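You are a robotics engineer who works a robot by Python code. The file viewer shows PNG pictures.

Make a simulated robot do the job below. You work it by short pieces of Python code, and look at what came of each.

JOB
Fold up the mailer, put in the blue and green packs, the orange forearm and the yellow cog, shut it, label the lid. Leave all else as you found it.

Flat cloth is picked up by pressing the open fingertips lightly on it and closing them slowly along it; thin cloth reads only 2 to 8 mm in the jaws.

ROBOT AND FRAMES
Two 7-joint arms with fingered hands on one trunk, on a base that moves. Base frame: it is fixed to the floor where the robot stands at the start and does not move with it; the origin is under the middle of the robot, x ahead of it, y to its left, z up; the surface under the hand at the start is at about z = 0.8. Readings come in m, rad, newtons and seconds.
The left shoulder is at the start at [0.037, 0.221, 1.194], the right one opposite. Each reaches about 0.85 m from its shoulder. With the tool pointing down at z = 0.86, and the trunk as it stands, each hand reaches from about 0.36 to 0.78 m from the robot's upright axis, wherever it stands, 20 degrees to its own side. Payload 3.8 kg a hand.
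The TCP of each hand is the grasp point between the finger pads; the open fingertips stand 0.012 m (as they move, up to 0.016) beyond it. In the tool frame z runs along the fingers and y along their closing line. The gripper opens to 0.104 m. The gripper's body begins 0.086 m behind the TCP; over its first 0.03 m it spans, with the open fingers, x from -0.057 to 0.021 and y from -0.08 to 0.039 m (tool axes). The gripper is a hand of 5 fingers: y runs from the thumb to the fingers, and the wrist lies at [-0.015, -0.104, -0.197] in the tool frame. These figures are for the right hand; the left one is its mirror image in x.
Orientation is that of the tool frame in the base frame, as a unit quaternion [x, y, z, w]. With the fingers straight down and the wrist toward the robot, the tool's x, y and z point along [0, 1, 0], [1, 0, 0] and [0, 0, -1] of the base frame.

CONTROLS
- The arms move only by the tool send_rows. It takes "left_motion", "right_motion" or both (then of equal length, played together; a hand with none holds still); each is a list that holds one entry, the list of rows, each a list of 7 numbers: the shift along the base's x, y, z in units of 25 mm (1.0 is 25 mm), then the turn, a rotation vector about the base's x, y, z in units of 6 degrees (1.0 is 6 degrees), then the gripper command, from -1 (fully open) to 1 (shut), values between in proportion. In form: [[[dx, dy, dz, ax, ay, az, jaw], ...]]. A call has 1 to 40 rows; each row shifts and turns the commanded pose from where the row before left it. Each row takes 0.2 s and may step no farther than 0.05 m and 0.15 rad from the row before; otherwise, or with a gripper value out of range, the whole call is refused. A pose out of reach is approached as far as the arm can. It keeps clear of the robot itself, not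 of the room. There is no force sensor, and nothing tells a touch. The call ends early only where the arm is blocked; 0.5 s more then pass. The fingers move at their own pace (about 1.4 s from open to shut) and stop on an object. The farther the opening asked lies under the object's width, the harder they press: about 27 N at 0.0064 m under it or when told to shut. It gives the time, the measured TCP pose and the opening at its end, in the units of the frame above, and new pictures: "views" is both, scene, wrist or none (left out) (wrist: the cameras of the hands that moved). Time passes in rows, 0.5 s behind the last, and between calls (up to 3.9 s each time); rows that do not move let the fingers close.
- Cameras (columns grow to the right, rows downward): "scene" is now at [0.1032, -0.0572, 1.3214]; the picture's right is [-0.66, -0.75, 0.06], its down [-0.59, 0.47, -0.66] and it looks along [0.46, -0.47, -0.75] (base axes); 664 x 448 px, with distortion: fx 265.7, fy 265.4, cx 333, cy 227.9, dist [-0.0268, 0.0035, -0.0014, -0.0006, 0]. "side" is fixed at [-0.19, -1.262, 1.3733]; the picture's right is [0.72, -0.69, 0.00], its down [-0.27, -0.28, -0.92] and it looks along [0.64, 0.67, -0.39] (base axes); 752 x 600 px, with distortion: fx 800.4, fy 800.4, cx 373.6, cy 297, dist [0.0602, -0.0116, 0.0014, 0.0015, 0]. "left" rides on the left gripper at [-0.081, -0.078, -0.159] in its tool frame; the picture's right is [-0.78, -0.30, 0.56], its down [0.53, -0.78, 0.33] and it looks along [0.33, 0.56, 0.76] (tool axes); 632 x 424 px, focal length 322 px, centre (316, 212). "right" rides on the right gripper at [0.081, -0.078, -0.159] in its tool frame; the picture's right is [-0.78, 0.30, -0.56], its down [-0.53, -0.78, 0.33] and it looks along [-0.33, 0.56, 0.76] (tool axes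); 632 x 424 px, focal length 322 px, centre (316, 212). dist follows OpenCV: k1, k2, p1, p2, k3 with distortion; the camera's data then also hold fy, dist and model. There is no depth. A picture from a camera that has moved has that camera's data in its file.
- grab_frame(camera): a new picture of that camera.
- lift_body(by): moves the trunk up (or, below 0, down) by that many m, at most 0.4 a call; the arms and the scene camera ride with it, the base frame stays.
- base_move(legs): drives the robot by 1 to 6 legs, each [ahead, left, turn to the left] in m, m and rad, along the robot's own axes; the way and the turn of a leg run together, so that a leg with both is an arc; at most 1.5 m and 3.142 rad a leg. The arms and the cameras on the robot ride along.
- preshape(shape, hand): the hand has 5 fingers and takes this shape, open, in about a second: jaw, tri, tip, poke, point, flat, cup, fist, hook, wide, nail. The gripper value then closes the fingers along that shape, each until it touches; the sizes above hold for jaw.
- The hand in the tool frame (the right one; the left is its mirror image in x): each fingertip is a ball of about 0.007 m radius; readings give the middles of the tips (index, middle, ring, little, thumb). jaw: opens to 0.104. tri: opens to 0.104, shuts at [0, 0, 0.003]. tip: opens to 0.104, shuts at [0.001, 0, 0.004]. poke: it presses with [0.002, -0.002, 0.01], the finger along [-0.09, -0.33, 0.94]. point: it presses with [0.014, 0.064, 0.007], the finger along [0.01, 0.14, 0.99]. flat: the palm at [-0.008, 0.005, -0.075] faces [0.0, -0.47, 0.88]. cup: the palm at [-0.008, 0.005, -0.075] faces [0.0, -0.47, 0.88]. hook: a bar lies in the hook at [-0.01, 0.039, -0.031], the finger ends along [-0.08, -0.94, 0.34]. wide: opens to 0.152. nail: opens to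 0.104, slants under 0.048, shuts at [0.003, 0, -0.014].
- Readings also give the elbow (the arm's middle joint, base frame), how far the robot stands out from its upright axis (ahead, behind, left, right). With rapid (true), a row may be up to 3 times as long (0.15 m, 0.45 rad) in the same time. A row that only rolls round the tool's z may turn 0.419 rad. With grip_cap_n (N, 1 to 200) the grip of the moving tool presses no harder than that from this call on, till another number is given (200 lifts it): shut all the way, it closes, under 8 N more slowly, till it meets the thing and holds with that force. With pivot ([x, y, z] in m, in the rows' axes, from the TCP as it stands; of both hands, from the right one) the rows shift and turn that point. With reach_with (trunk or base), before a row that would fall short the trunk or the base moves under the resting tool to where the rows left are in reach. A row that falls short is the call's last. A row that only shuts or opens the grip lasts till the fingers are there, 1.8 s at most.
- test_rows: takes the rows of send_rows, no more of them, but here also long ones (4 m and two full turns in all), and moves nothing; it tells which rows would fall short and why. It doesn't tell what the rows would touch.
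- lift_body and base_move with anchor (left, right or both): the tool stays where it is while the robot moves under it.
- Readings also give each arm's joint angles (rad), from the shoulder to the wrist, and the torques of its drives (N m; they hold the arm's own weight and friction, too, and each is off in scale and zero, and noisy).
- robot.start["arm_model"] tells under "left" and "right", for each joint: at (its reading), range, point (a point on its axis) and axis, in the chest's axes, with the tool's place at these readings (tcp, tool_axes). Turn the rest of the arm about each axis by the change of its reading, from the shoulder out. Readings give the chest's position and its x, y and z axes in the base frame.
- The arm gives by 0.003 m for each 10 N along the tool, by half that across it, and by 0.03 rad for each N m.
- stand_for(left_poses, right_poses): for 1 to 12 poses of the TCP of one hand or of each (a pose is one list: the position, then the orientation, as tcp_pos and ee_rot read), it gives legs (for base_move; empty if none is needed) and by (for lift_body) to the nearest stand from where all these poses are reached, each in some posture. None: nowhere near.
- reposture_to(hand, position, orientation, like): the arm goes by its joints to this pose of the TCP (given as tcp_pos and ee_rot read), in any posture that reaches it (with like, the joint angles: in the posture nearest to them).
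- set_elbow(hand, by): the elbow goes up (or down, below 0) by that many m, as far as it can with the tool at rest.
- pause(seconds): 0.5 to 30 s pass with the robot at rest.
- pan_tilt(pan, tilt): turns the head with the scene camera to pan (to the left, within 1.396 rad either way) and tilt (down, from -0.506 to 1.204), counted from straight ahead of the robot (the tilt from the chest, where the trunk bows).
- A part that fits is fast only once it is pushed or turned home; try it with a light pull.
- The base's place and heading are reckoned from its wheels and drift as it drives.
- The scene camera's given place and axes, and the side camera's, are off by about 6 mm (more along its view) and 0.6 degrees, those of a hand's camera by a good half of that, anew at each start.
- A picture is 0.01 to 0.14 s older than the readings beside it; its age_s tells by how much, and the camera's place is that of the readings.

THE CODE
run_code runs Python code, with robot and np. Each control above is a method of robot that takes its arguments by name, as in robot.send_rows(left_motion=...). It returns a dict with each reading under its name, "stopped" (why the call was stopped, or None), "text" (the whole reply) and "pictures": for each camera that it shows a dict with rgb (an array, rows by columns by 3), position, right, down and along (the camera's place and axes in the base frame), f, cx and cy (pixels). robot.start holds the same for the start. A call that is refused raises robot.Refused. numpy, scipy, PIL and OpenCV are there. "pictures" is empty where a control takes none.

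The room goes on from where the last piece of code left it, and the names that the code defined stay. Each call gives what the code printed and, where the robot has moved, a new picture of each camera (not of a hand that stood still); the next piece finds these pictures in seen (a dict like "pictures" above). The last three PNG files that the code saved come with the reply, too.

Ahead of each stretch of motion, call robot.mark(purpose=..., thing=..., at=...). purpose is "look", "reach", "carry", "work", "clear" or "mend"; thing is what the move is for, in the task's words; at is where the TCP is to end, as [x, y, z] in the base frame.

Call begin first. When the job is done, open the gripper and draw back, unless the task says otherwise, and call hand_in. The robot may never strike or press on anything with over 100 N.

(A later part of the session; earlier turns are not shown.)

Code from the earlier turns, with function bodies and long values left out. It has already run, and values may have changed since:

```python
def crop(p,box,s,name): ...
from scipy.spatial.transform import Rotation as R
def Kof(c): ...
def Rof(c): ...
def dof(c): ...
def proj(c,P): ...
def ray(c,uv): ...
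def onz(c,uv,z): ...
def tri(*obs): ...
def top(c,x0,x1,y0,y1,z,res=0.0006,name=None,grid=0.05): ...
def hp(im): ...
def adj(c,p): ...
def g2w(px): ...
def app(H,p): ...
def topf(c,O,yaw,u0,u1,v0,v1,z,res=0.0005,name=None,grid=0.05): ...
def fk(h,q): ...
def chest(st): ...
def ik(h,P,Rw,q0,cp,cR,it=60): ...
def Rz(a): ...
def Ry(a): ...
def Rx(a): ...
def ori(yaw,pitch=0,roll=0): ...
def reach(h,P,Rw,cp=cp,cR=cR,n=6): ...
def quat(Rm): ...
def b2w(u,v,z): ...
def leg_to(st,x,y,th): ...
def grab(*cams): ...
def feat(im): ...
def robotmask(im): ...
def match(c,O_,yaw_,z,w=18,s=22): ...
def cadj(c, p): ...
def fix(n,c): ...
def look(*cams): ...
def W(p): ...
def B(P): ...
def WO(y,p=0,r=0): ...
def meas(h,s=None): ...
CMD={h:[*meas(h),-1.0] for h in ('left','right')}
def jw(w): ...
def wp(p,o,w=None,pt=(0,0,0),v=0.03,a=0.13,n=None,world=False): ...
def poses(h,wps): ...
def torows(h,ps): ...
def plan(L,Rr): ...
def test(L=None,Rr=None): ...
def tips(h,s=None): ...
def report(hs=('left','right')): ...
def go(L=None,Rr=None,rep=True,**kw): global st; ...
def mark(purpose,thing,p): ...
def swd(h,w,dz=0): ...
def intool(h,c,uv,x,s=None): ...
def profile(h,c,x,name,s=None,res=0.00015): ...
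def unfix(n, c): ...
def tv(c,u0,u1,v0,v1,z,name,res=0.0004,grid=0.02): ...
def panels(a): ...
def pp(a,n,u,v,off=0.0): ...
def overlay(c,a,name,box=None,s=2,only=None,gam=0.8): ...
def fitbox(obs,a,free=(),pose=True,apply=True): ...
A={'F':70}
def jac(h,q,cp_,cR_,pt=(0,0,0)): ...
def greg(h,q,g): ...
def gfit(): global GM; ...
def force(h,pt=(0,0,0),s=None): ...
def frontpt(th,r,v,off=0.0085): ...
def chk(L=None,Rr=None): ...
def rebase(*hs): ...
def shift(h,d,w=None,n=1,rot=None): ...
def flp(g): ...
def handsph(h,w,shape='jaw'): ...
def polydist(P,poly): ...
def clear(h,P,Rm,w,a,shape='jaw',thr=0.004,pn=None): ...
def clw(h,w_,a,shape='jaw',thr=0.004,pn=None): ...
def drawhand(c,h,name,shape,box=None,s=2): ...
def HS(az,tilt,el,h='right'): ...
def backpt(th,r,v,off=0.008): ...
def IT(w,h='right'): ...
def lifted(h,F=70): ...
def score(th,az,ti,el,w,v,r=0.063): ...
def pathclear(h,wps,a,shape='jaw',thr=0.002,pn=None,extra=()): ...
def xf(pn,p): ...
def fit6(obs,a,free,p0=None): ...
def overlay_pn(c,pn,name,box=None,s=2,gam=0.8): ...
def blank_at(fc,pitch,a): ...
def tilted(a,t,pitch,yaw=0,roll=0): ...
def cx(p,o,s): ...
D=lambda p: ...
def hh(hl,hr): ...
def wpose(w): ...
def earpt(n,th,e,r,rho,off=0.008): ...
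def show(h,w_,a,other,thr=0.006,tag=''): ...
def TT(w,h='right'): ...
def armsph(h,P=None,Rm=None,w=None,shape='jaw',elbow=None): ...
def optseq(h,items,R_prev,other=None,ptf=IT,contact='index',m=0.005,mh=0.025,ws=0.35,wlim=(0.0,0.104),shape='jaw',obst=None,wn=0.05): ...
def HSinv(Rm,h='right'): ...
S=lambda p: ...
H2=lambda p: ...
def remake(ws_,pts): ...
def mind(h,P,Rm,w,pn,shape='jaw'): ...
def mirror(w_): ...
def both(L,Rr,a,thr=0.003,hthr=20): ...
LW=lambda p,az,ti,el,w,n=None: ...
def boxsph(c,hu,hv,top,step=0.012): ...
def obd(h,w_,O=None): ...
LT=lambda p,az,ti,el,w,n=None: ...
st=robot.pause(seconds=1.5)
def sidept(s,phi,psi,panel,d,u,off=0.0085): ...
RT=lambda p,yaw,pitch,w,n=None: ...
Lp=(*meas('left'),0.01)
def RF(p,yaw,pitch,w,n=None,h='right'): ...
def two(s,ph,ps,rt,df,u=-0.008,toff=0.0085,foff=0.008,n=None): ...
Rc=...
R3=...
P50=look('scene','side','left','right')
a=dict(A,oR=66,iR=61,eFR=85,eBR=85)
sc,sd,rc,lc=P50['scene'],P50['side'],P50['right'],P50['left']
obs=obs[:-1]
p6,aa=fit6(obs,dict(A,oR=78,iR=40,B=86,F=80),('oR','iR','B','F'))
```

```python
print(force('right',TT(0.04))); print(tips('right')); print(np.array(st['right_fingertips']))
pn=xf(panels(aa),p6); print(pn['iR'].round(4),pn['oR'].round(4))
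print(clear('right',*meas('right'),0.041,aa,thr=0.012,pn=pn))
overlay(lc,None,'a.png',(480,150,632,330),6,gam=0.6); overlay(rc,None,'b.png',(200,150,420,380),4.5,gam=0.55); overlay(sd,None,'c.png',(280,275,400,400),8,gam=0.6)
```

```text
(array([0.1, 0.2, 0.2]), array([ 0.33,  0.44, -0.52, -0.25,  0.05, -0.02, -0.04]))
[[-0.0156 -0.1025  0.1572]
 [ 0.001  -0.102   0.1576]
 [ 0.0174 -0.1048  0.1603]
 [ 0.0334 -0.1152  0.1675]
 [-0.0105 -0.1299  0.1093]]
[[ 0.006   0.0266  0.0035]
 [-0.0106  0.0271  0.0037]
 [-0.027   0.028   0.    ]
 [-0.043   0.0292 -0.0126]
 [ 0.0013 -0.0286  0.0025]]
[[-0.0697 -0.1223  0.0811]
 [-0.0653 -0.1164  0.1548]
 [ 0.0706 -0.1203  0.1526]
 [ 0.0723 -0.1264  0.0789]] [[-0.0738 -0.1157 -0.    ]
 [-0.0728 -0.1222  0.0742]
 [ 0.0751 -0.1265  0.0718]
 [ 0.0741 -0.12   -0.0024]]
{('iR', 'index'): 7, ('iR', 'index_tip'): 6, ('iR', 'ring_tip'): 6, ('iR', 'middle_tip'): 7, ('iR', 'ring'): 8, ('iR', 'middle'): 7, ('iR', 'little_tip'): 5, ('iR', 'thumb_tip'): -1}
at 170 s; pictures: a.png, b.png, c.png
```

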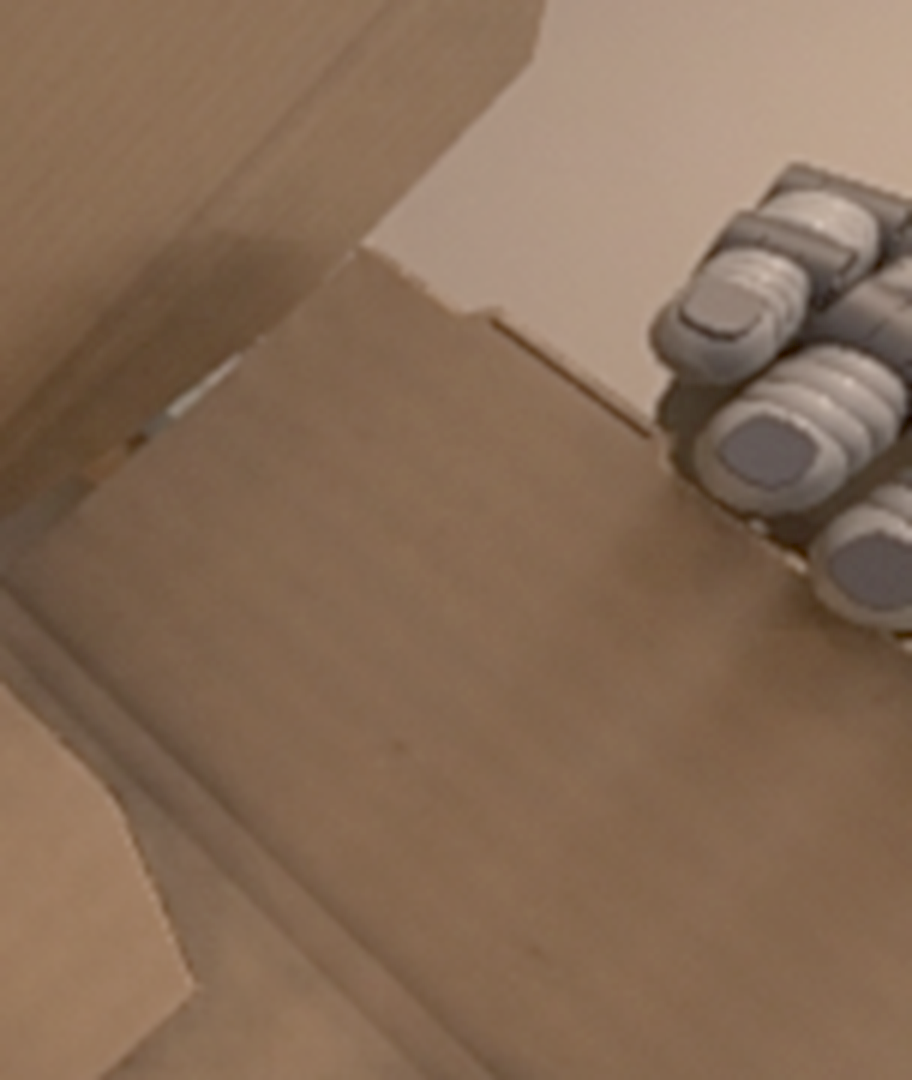

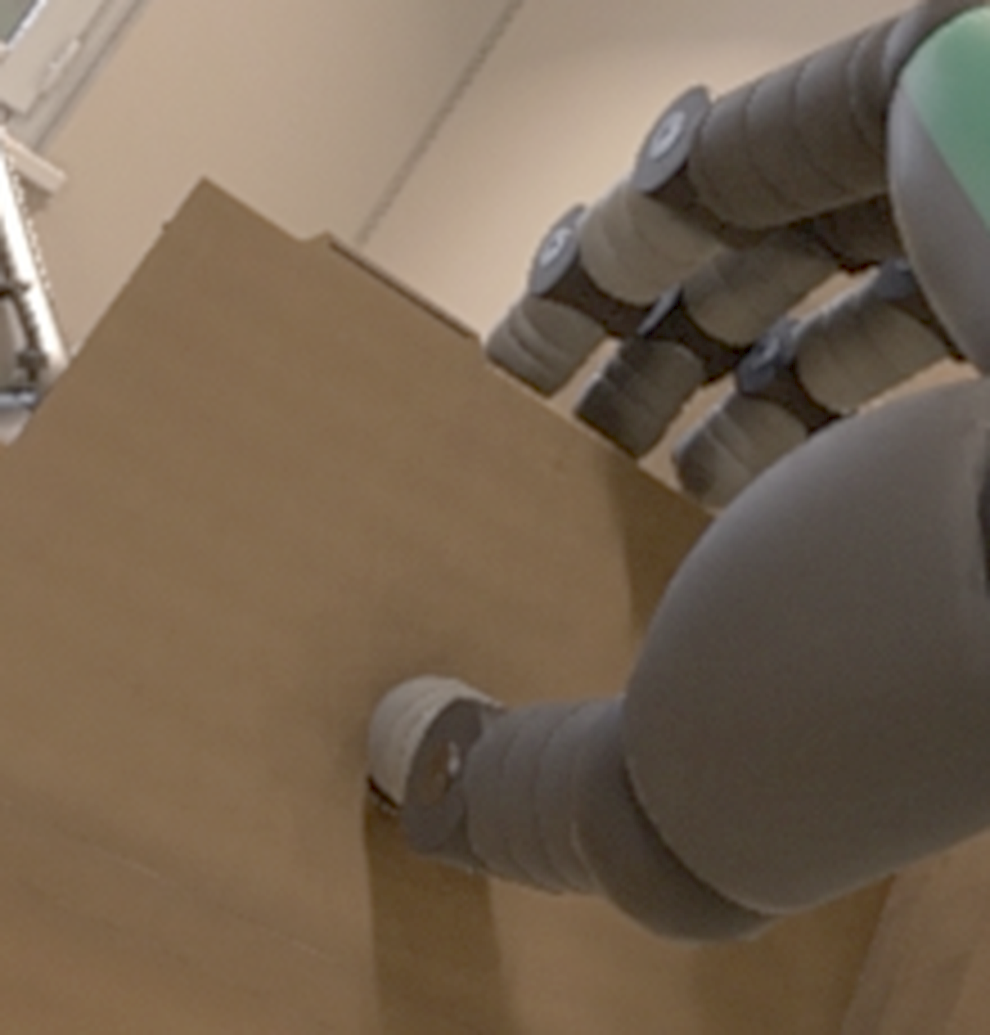

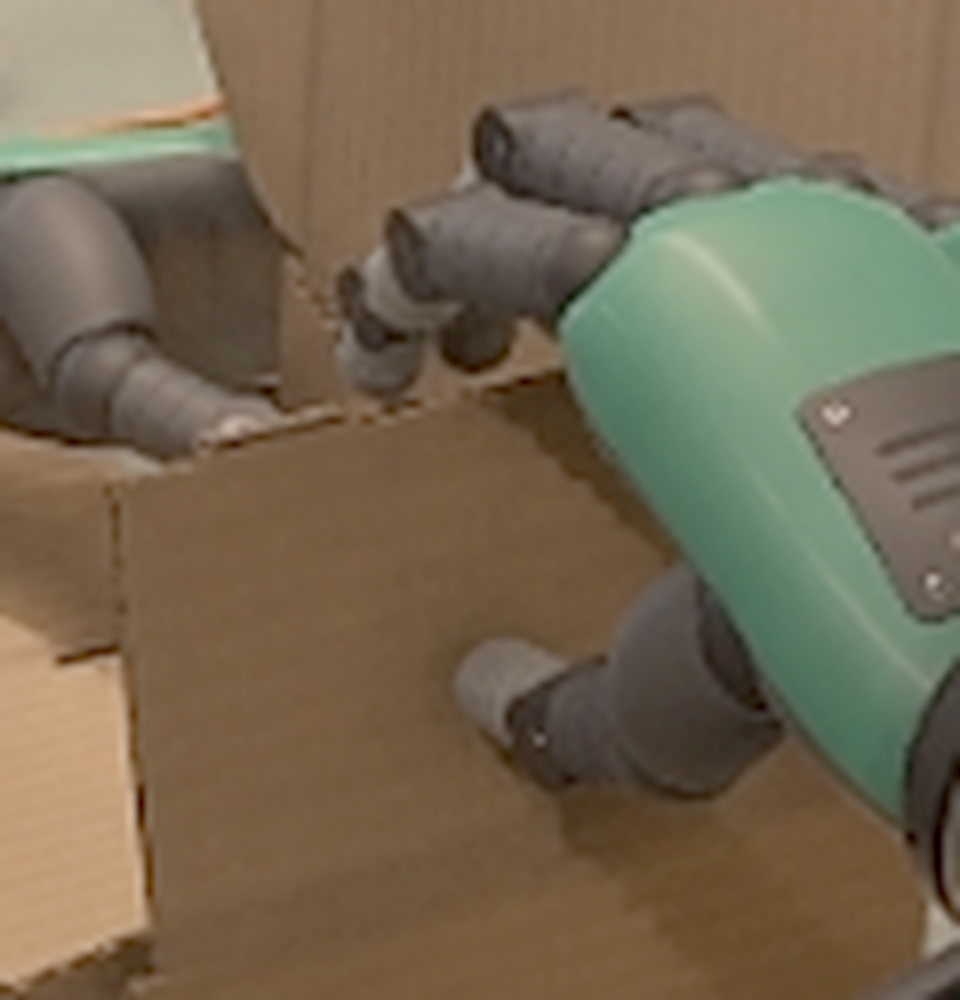

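```python
A.update(oR=84,iR=10,B=86,F=78,eFR=86,eBR=86)
fitbox(obs,A,('oR','iR','B','F'))
R4=[RT(sidept(-1,85,20,'i',0.046,-0.008),90,59,0.04,n=1),RT(sidept(-1,86,36,'i',0.052,-0.008),90,56,0.036,n=1),RT(sidept(-1,86,54,'i',0.052,-0.008),90,52,0.032,n=2)]
mark('work','right inner wall',R4[-1]); go(None,R4); print(force('left'),force('right',TT(0.03)))
P51=look('scene','side','left','right')
a=dict(A,oR=86,iR=54)
overlay(P51['side'],a,'a.png',(180,270,450,460),4); overlay(P51['left'],a,'b.png'); overlay(P51['right'],a,'c.png')
```

```text
shift [0.0037 0.0008] turn -0.78 {'oR': np.float64(81.7), 'iR': np.float64(16.2), 'B': np.float64(87.0), 'F': np.float64(76.9)} res [2.9 4.2 7.4 0.1 2.2 0.8 1.7 3.9 1.8 2.2 2.3 1.  1.8]
right tcp [-0.0095 -0.0718  0.1408] err mm [-1.5  0.1 -1.5] deg 0.3 w 0.0329 
   index [-0.0156 -0.0565  0.1558] thumb [-0.0092 -0.0861  0.1154] elbow [-0.32 -0.33  0.21] 
   q [0.239, 0.52, -0.246, 1.482, 2.103, -1.421, -1.576] tau [9.39, 4.95, 2.54, 2.94, 0.62, 0.13, 0.04]
(array([ 0.8,  1.3, 10.1]), array([ 0.64, -0.17, -0.5 , -0.4 ,  0.01,  0.06, -0.04])) (array([-0.7, -0.4,  3.2]), array([ 0.79,  0.03, -0.26, -0.17, -0.04, -0.04,  0.02]))
at 171 s; pictures: scene, right, side, a.png, b.png, c.png
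```

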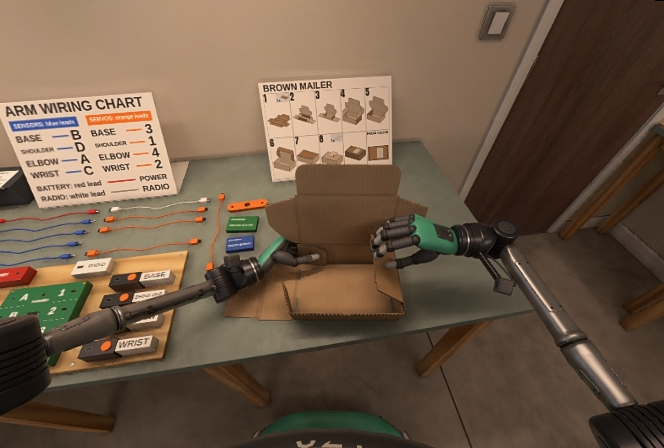

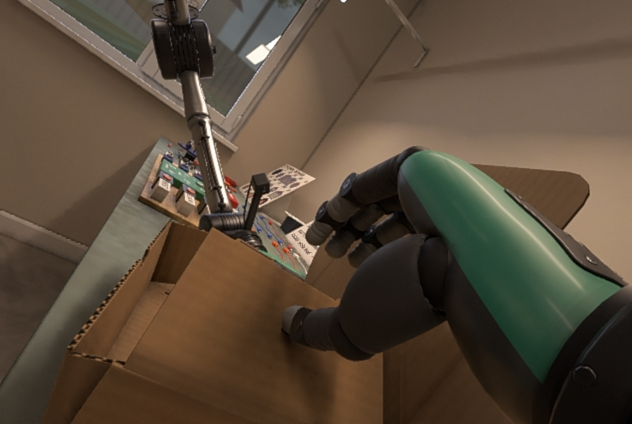

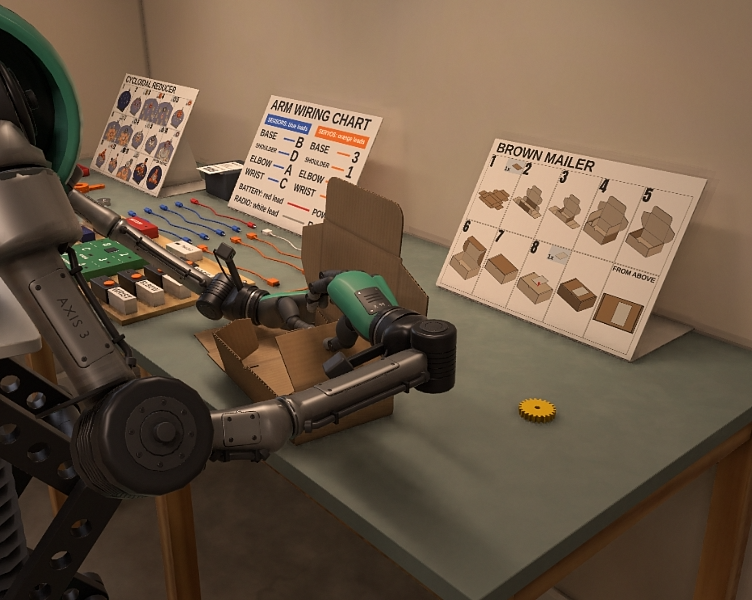

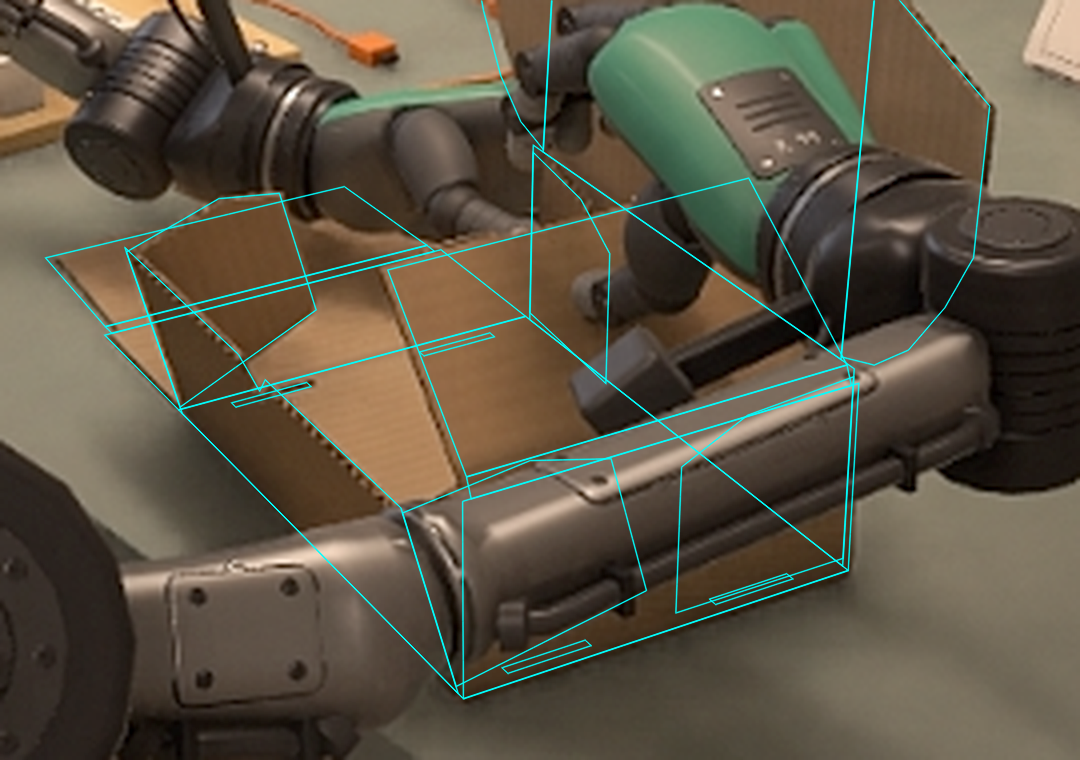

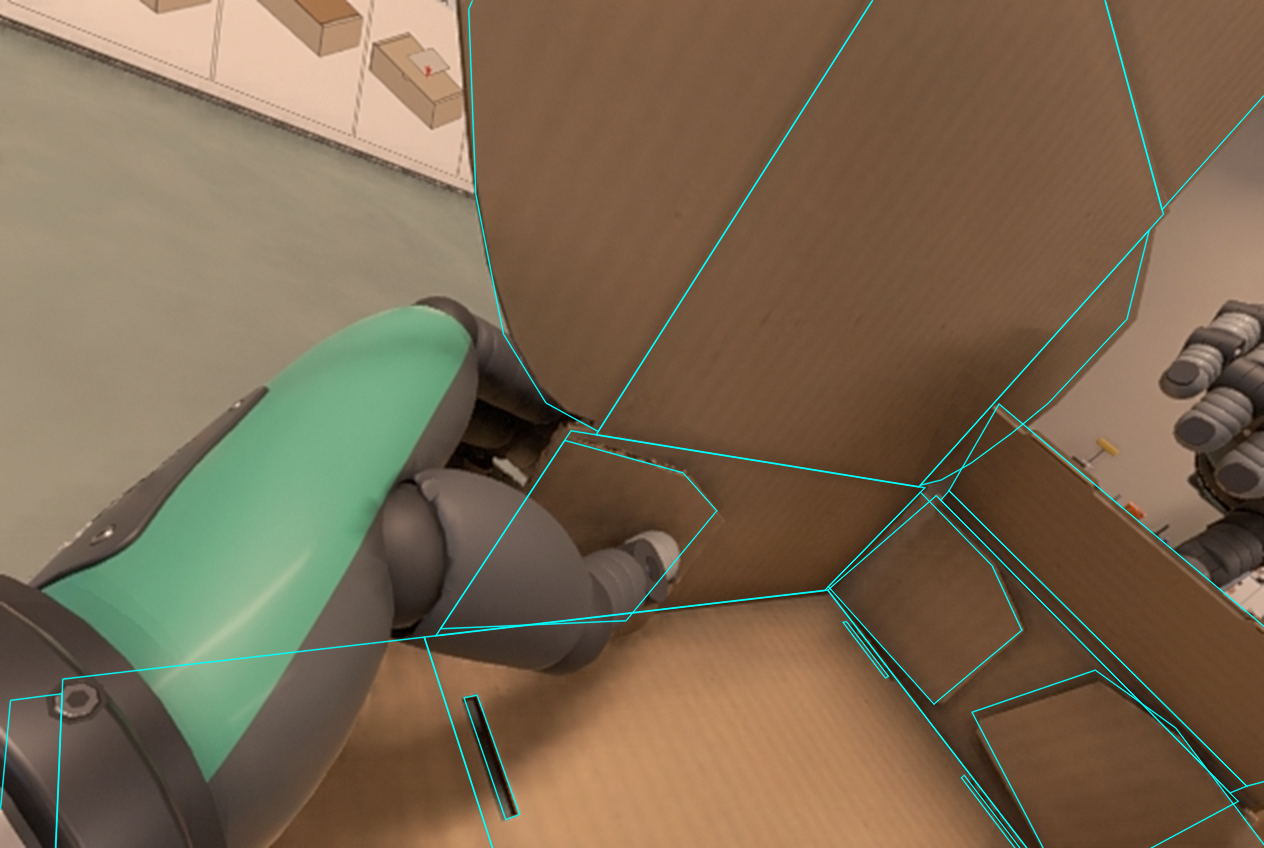

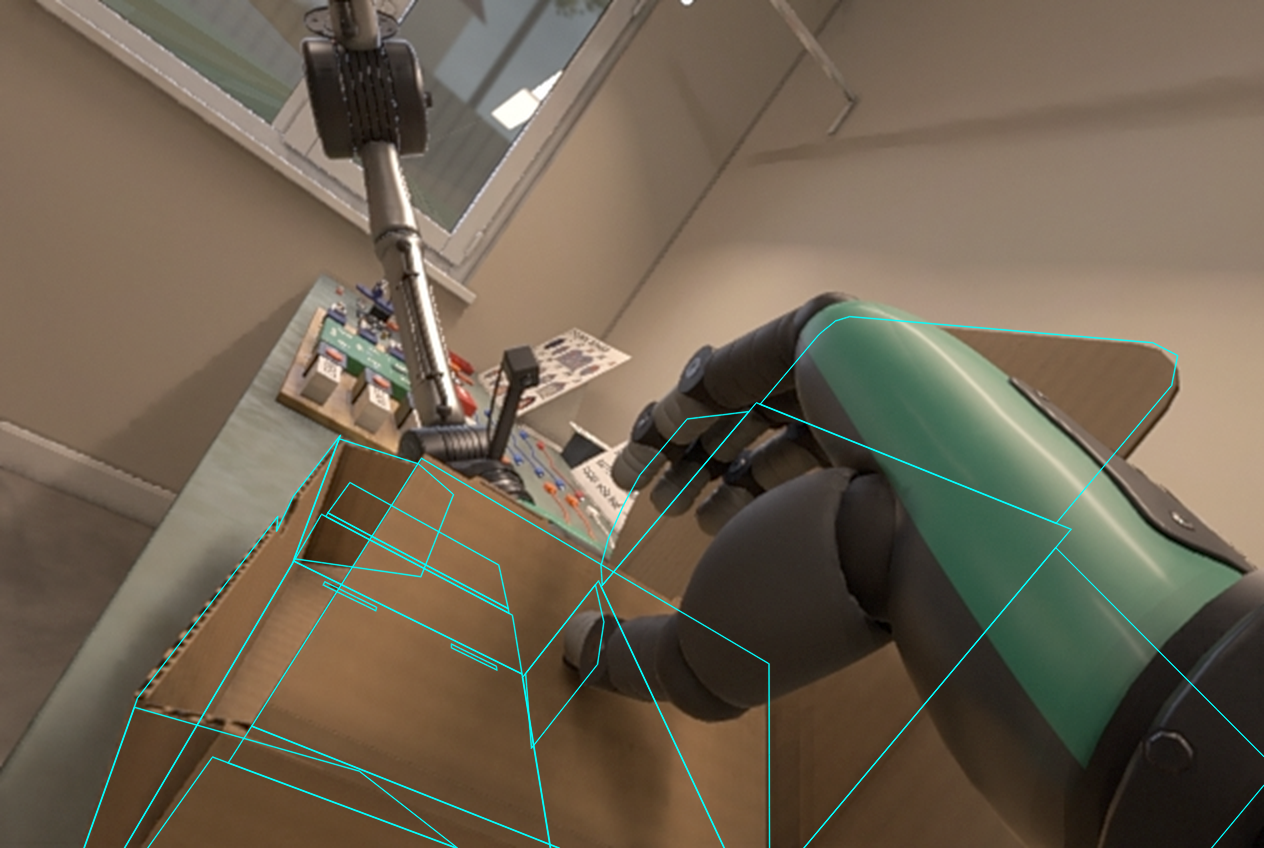

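```python
R5=[RT(sidept(-1,87,78,'i',0.044,-0.008),90,26,0.032,n=3),RT(sidept(-1,87,82,'i',0.02,-0.008),90,16,0.032,n=2),RF(sidept(-1,86,85,'i',0.06,-0.008,0.008),90,4,0.036,n=1),RF(sidept(-1,85,88,'i',0.058,-0.008,0.008),90,10,0.064,n=2),two(-1,87,92,0.06,0.058,toff=0.0095,n=3)[0]]
print(two(-1,87,92,0.06,0.058,toff=0.0095,n=3)[1:])
both(None,R5,lambda i:dict(A,oR=86,iR=[62,70,78,80,82,85,86,88,89,91,92][i],eFR=90,eBR=90),thr=0.002)
if chk(None,R5):
    mark('work','right inner wall',R5[-1]); go(None,R5); print(force('left'),force('right',TT(0.03)))
P52=look('scene','side','left','right')
a=dict(A,oR=87,iR=92,eFR=90,eBR=90)
overlay(P52['side'],a,'a.png',(180,270,450,460),4); overlay(P52['left'],a,'b.png'); overlay(P52['right'],a,'c.png')
```

```text
(23, np.float64(0.062))
0  L {} R {'iR:thumb_tip': 0}
1  L {} R {'iR:thumb_tip': 0}
2  L {} R {'iR:thumb_tip': -1}
3  L {} R {'iR:thumb_tip': 0}
4  L {} R {'iR:middle_tip': 1, 'iR:thumb_tip': -1}
5  L {} R {'iR:middle_tip': -1, 'iR:index_tip': 0}
6  L {} R {'iR:middle_tip': -1, 'iR:index_tip': 0}
7  L {} R {'iR:middle_tip': 1, 'iR:index_tip': 2}
8  L {} R {'iR:middle_tip': 0, 'iR:index_tip': 1}
9  L {} R {'iR:middle_tip': 0, 'iR:index_tip': 1}
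10  L {} R {'oR:thumb_tip': -1, 'iR:middle_tip': -1, 'iR:index_tip': -1}
11 rows: ok
Traceback (most recent call last):
  File "code107", line 5, in <module>
    mark('work','right inner wall',R5[-1]); go(None,R5); print(force('left'),force('right',TT(0.03)))
                                            ~~^^^^^^^^^
  File "code12", line 58, in go
    st=robot.send_rows(**{h+'_motion':[torows(h,p[i:i+40])] for h,p in ps.items()},**kw)
Refused: row 1 steps farther than a row can; nothing moved
at 171 s; pictures: scene, side
```

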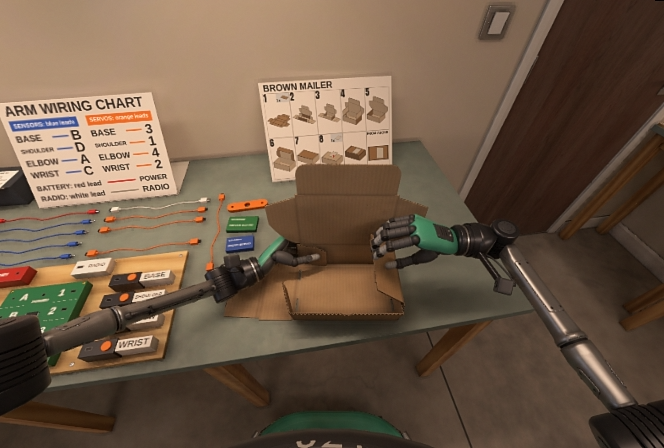

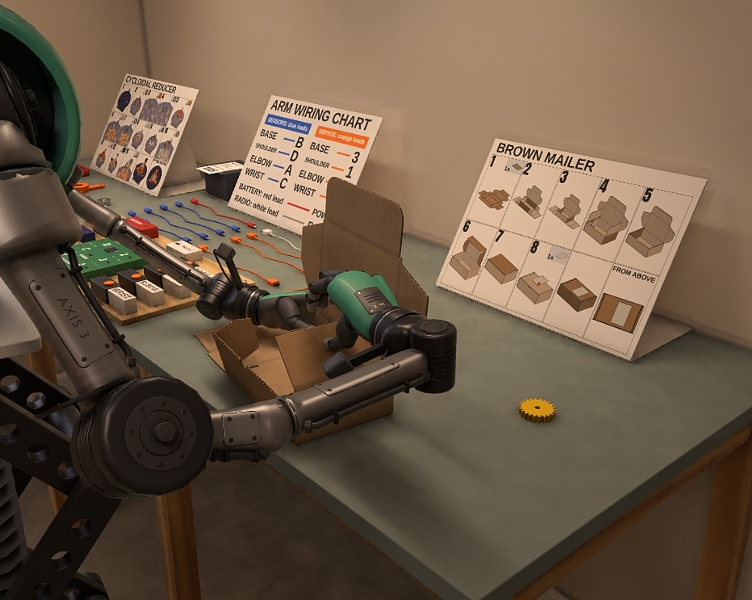

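```python
def poses(h,wps):
    P,Rm,j=CMD[h]; out=[]
    for w in wps:
        if isinstance(w,int): out+=[(P,Rm,j)]*w; continue
        A_=P+Rm@w['pt']; rv=R.from_matrix(w['R']@Rm.T).as_rotvec(); j1=j if w['j'] is None else w['j']
        Pend=w['P']-w['R']@w['pt']
        n=w['n'] or max(1,int(np.ceil(max(np.linalg.norm(w['P']-A_)/w['v'],np.linalg.norm(Pend-P)/0.045,np.linalg.norm(rv)/w['a'])-1e-6)))
        n=max(n,int(np.ceil(max(np.linalg.norm(Pend-P)/0.047,np.linalg.norm(rv)/0.147))))
        for k in range(1,n+1):
            Rk=R.from_rotvec(rv*k/n).as_matrix()@Rm; out.append((A_+(w['P']-A_)*k/n-Rk@w['pt'],Rk,j+(j1-j)*k/n))
        P,Rm,j=out[-1]
    return out
R5[0]=RT(sidept(-1,87,78,'i',0.044,-0.008),90,27.5,0.032,n=3); R5[2]=RF(sidept(-1,86,85,'i',0.06,-0.008,0.008),90,7.8,0.038,n=1)
mark('work','right inner wall',R5[-1]); go(None,R5); print(force('left'),force('right',TT(0.03)))
P52=look('scene','side','left','right')
a=dict(A,oR=87,iR=92,eFR=90,eBR=90)
overlay(P52['side'],a,'a.png',(180,270,450,460),4); overlay(P52['left'],a,'b.png'); overlay(P52['right'],a,'c.png')
```

```text
right tcp [-0.0102 -0.0933  0.0776] err mm [-2.2  1.  -0.7] deg 0.3 w 0.0635 
   index [-0.0168 -0.0568  0.0892] thumb [-0.0105 -0.1279  0.0594] elbow [-0.3  -0.36  0.24] 
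   q [0.312, 0.684, -0.442, 1.613, 1.744, -1.269, -1.377] tau [9.42, 5.51, 3.75, 2.43, 0.62, 0.07, 0.06]
(array([-0.3,  1.9, 10.2]), array([ 0.12, -0.22,  0.07, -0.36, -0.04,  0.06, -0.08])) (array([-0. ,  0.4,  2.6]), array([ 0.53, -0.37, -0.08, -0.34, -0.02, -0.05,  0.01]))
at 175 s; pictures: scene, right, side, a.png, b.png, c.png
```

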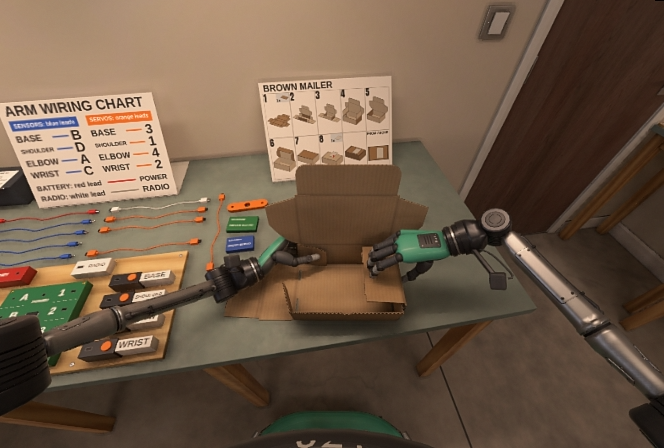

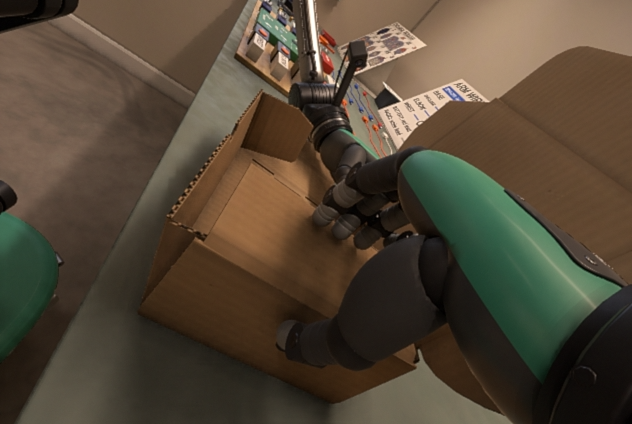

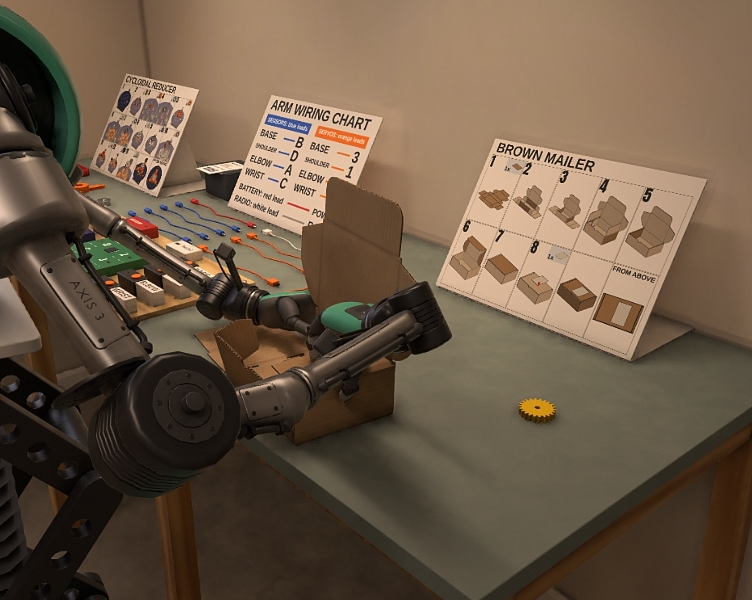

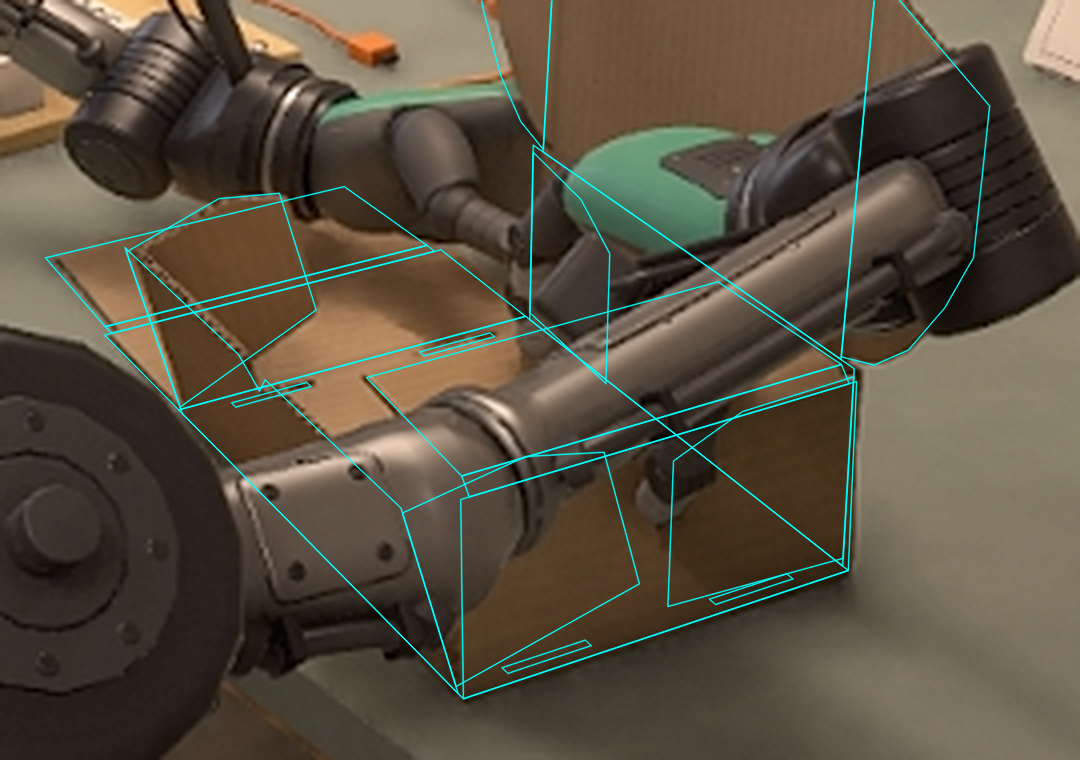

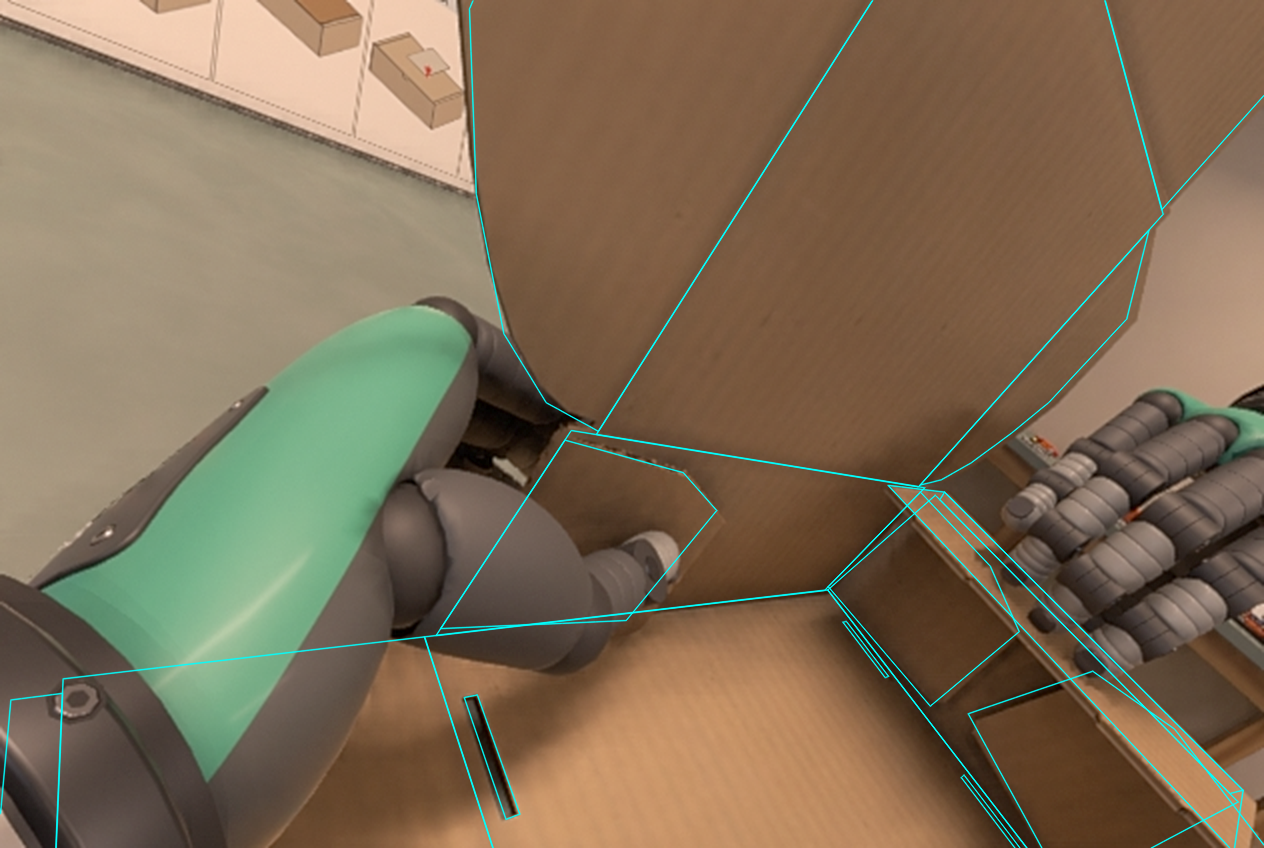

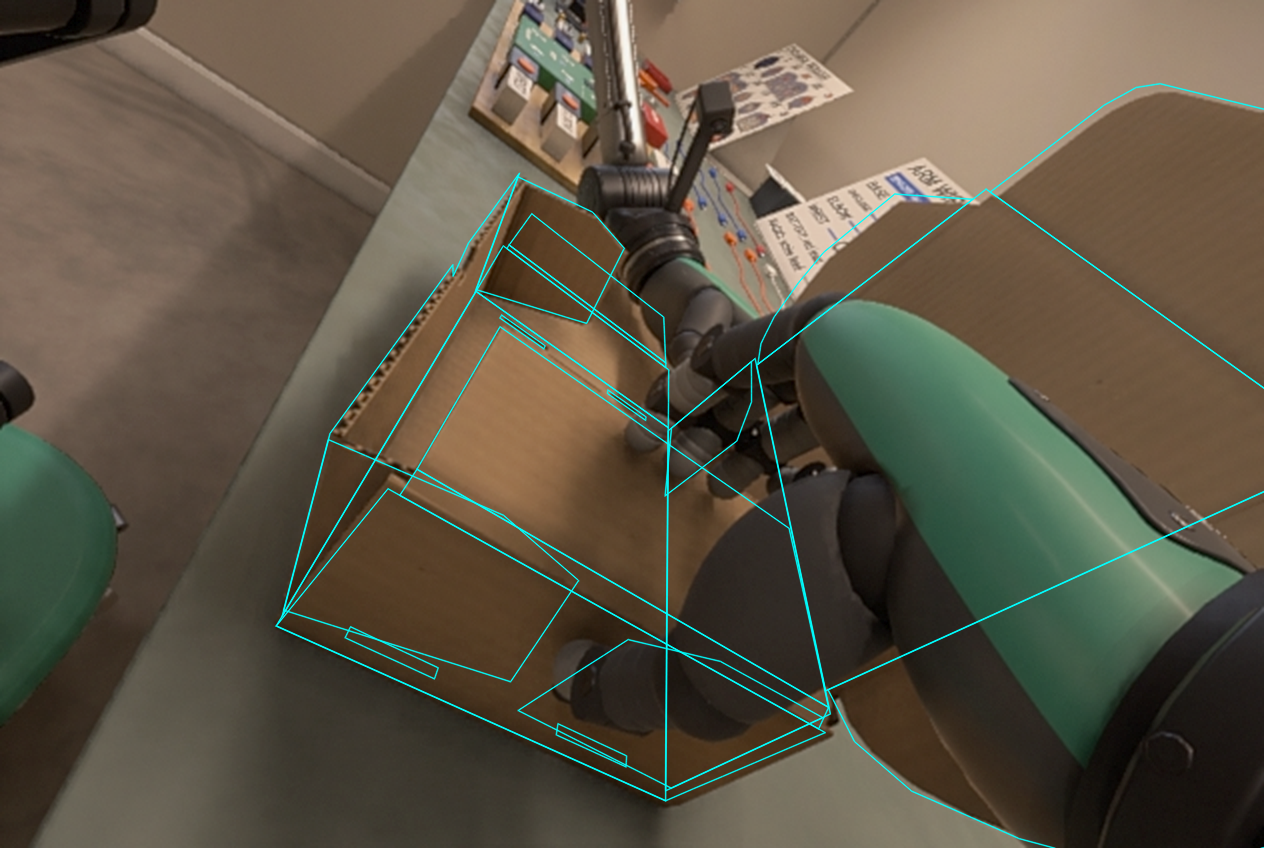

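```python
rebase('right')
R6=[two(-1,88,112,0.056,0.055,n=2)[0],two(-1,89,135,0.048,0.053,n=2)[0],two(-1,89,155,0.04,0.053,n=3)[0]]
mark('work','right inner wall',R6[-1]); go(None,R6); print(force('left'),force('right',TT(0.03))); print(np.array(st['right_fingertips']), wpose(R6[-1])[2])
P53=look('scene','side','left','right')
a=dict(A,oR=88,iR=153,eFR=90,eBR=90)
overlay(P53['scene'],a,'a.png',(270,200,450,330),6); overlay(P53['left'],a,'b.png'); overlay(P53['right'],a,'c.png')
```

```text
right tcp [-0.0057 -0.0938  0.0617] err mm [ 2.3  8.3 21.5] deg 3.0 w 0.0418 
   index [-0.0125 -0.0678  0.0547] thumb [-0.0074 -0.1231  0.0611] elbow [-0.27 -0.36  0.25] 
   q [0.522, 0.682, -0.705, 1.735, 1.26, -1.34, -0.972] tau [-3.53, 13.96, -2.12, -6.57, -6.67, -2.52, -0.3]
(array([ 4.3, -2.7,  7.5]), array([ 0.32,  0.19, -0.07,  0.15, -0.02,  0.  , -0.09])) (array([-4.4, 19.6, 38.4]), array([-1.4 , -3.12, -0.58,  4.77, -1.24, -0.17,  0.42]))
[[ 0.0067  0.0266  0.0044]
 [-0.0107  0.0247 -0.0003]
 [-0.0271  0.0228 -0.0006]
 [-0.0418  0.0252 -0.0121]
 [ 0.0019 -0.0291  0.0033]] 0.030805212813304093
at 177 s; pictures: scene, right, side, a.png, b.png, c.png
```

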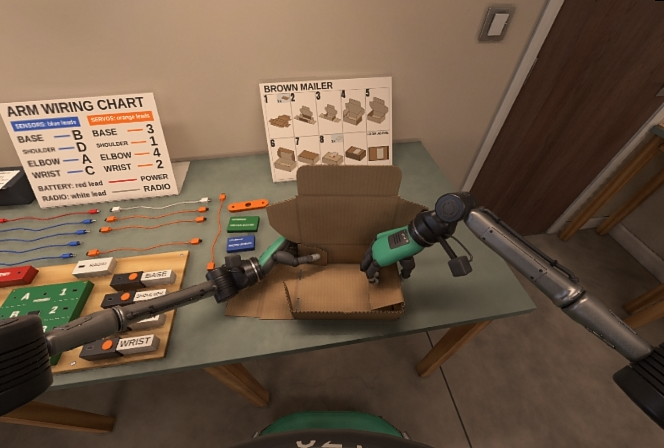

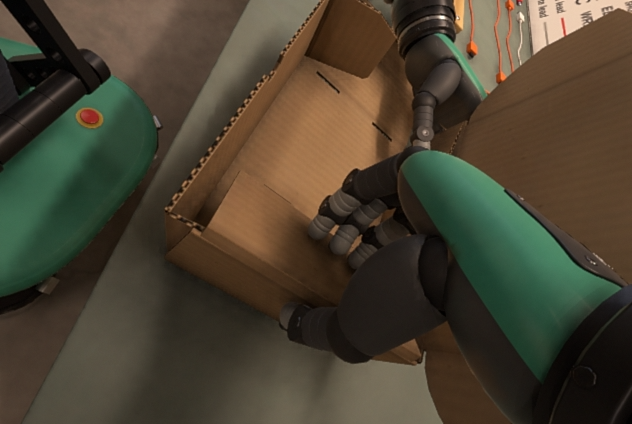

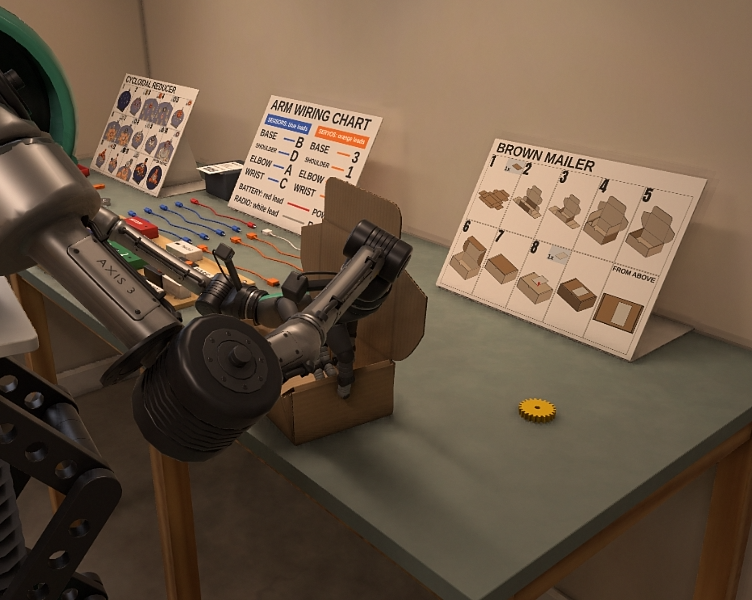

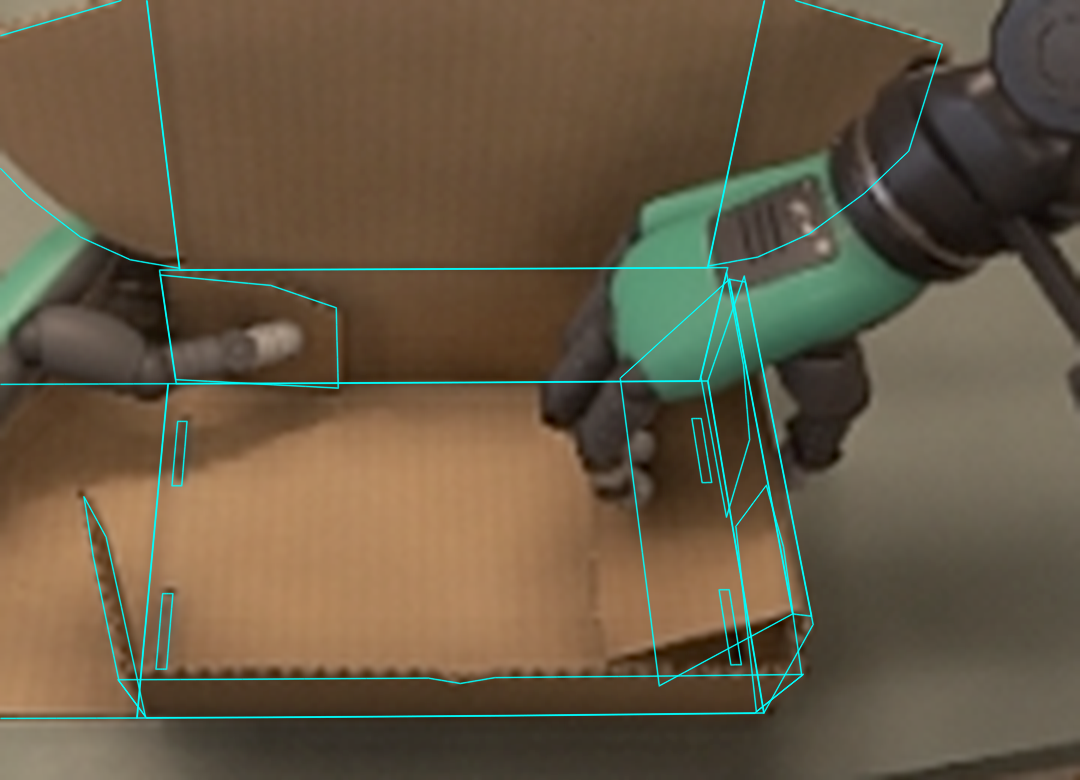

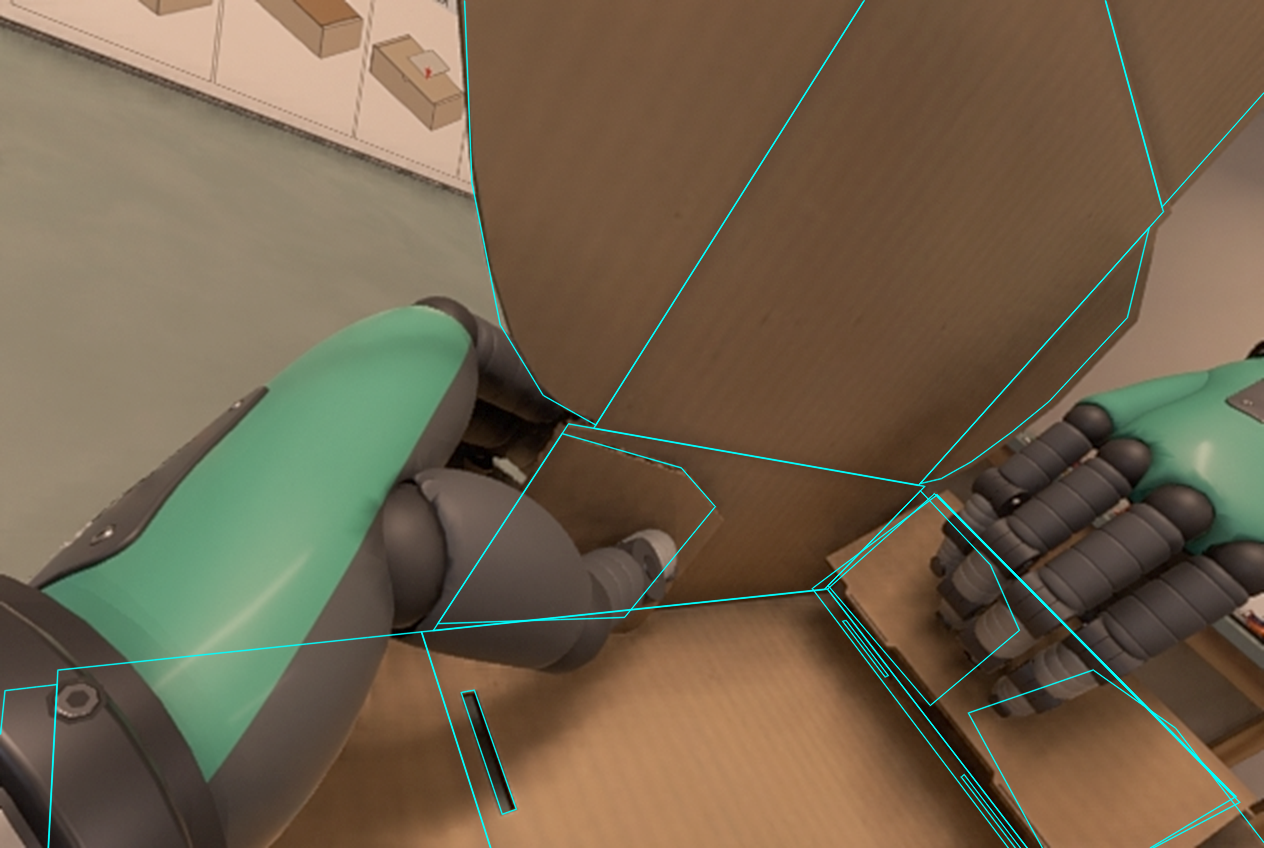

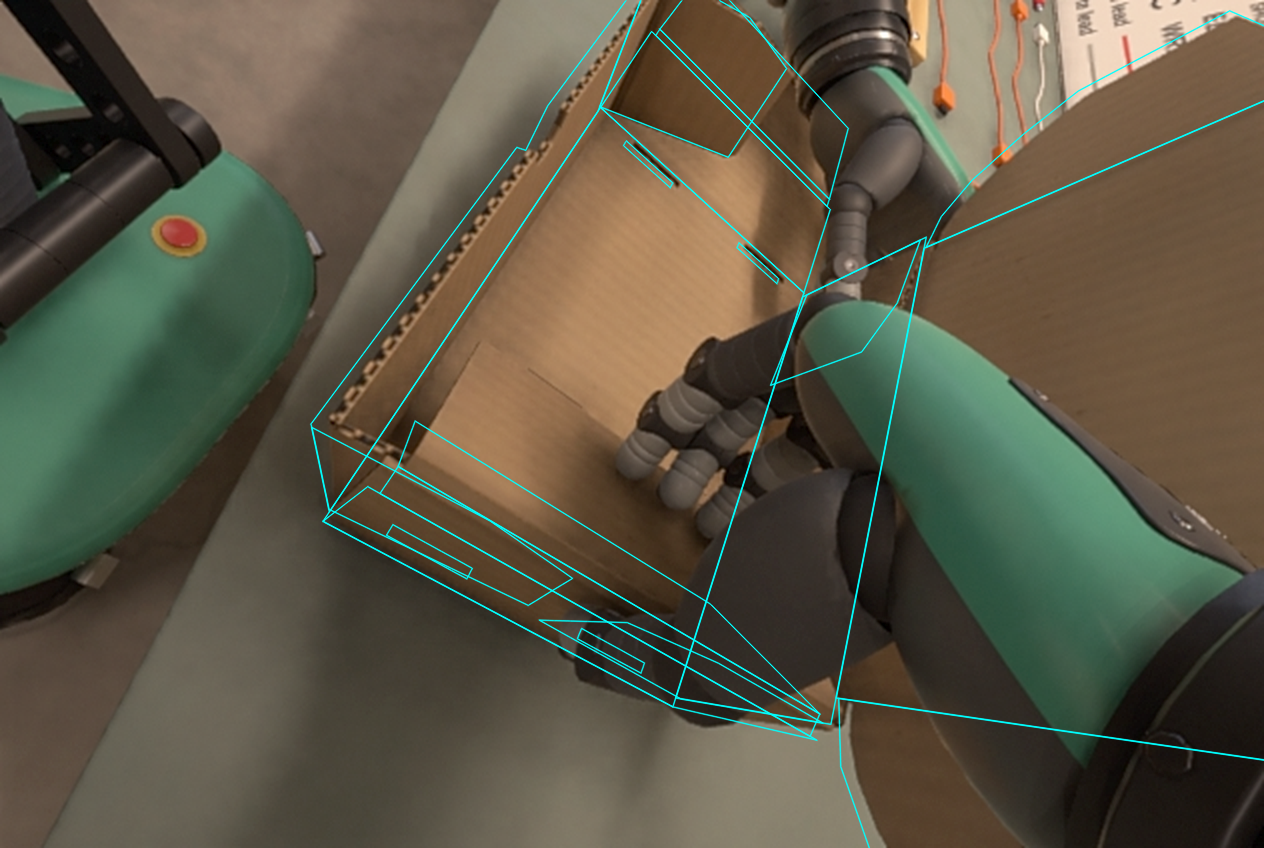

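```python
sc,sd,rc,lc=P53['scene'],P53['side'],P53['right'],P53['left']
overlay(rc,None,'a.png',(150,150,300,290),7,gam=0.6); overlay(lc,None,'b.png',(390,220,632,424),4.5,gam=0.5); overlay(sd,None,'c.png',(270,340,410,455),8,gam=0.6)
```

```text
at 177 s; pictures: a.png, b.png, c.png
```

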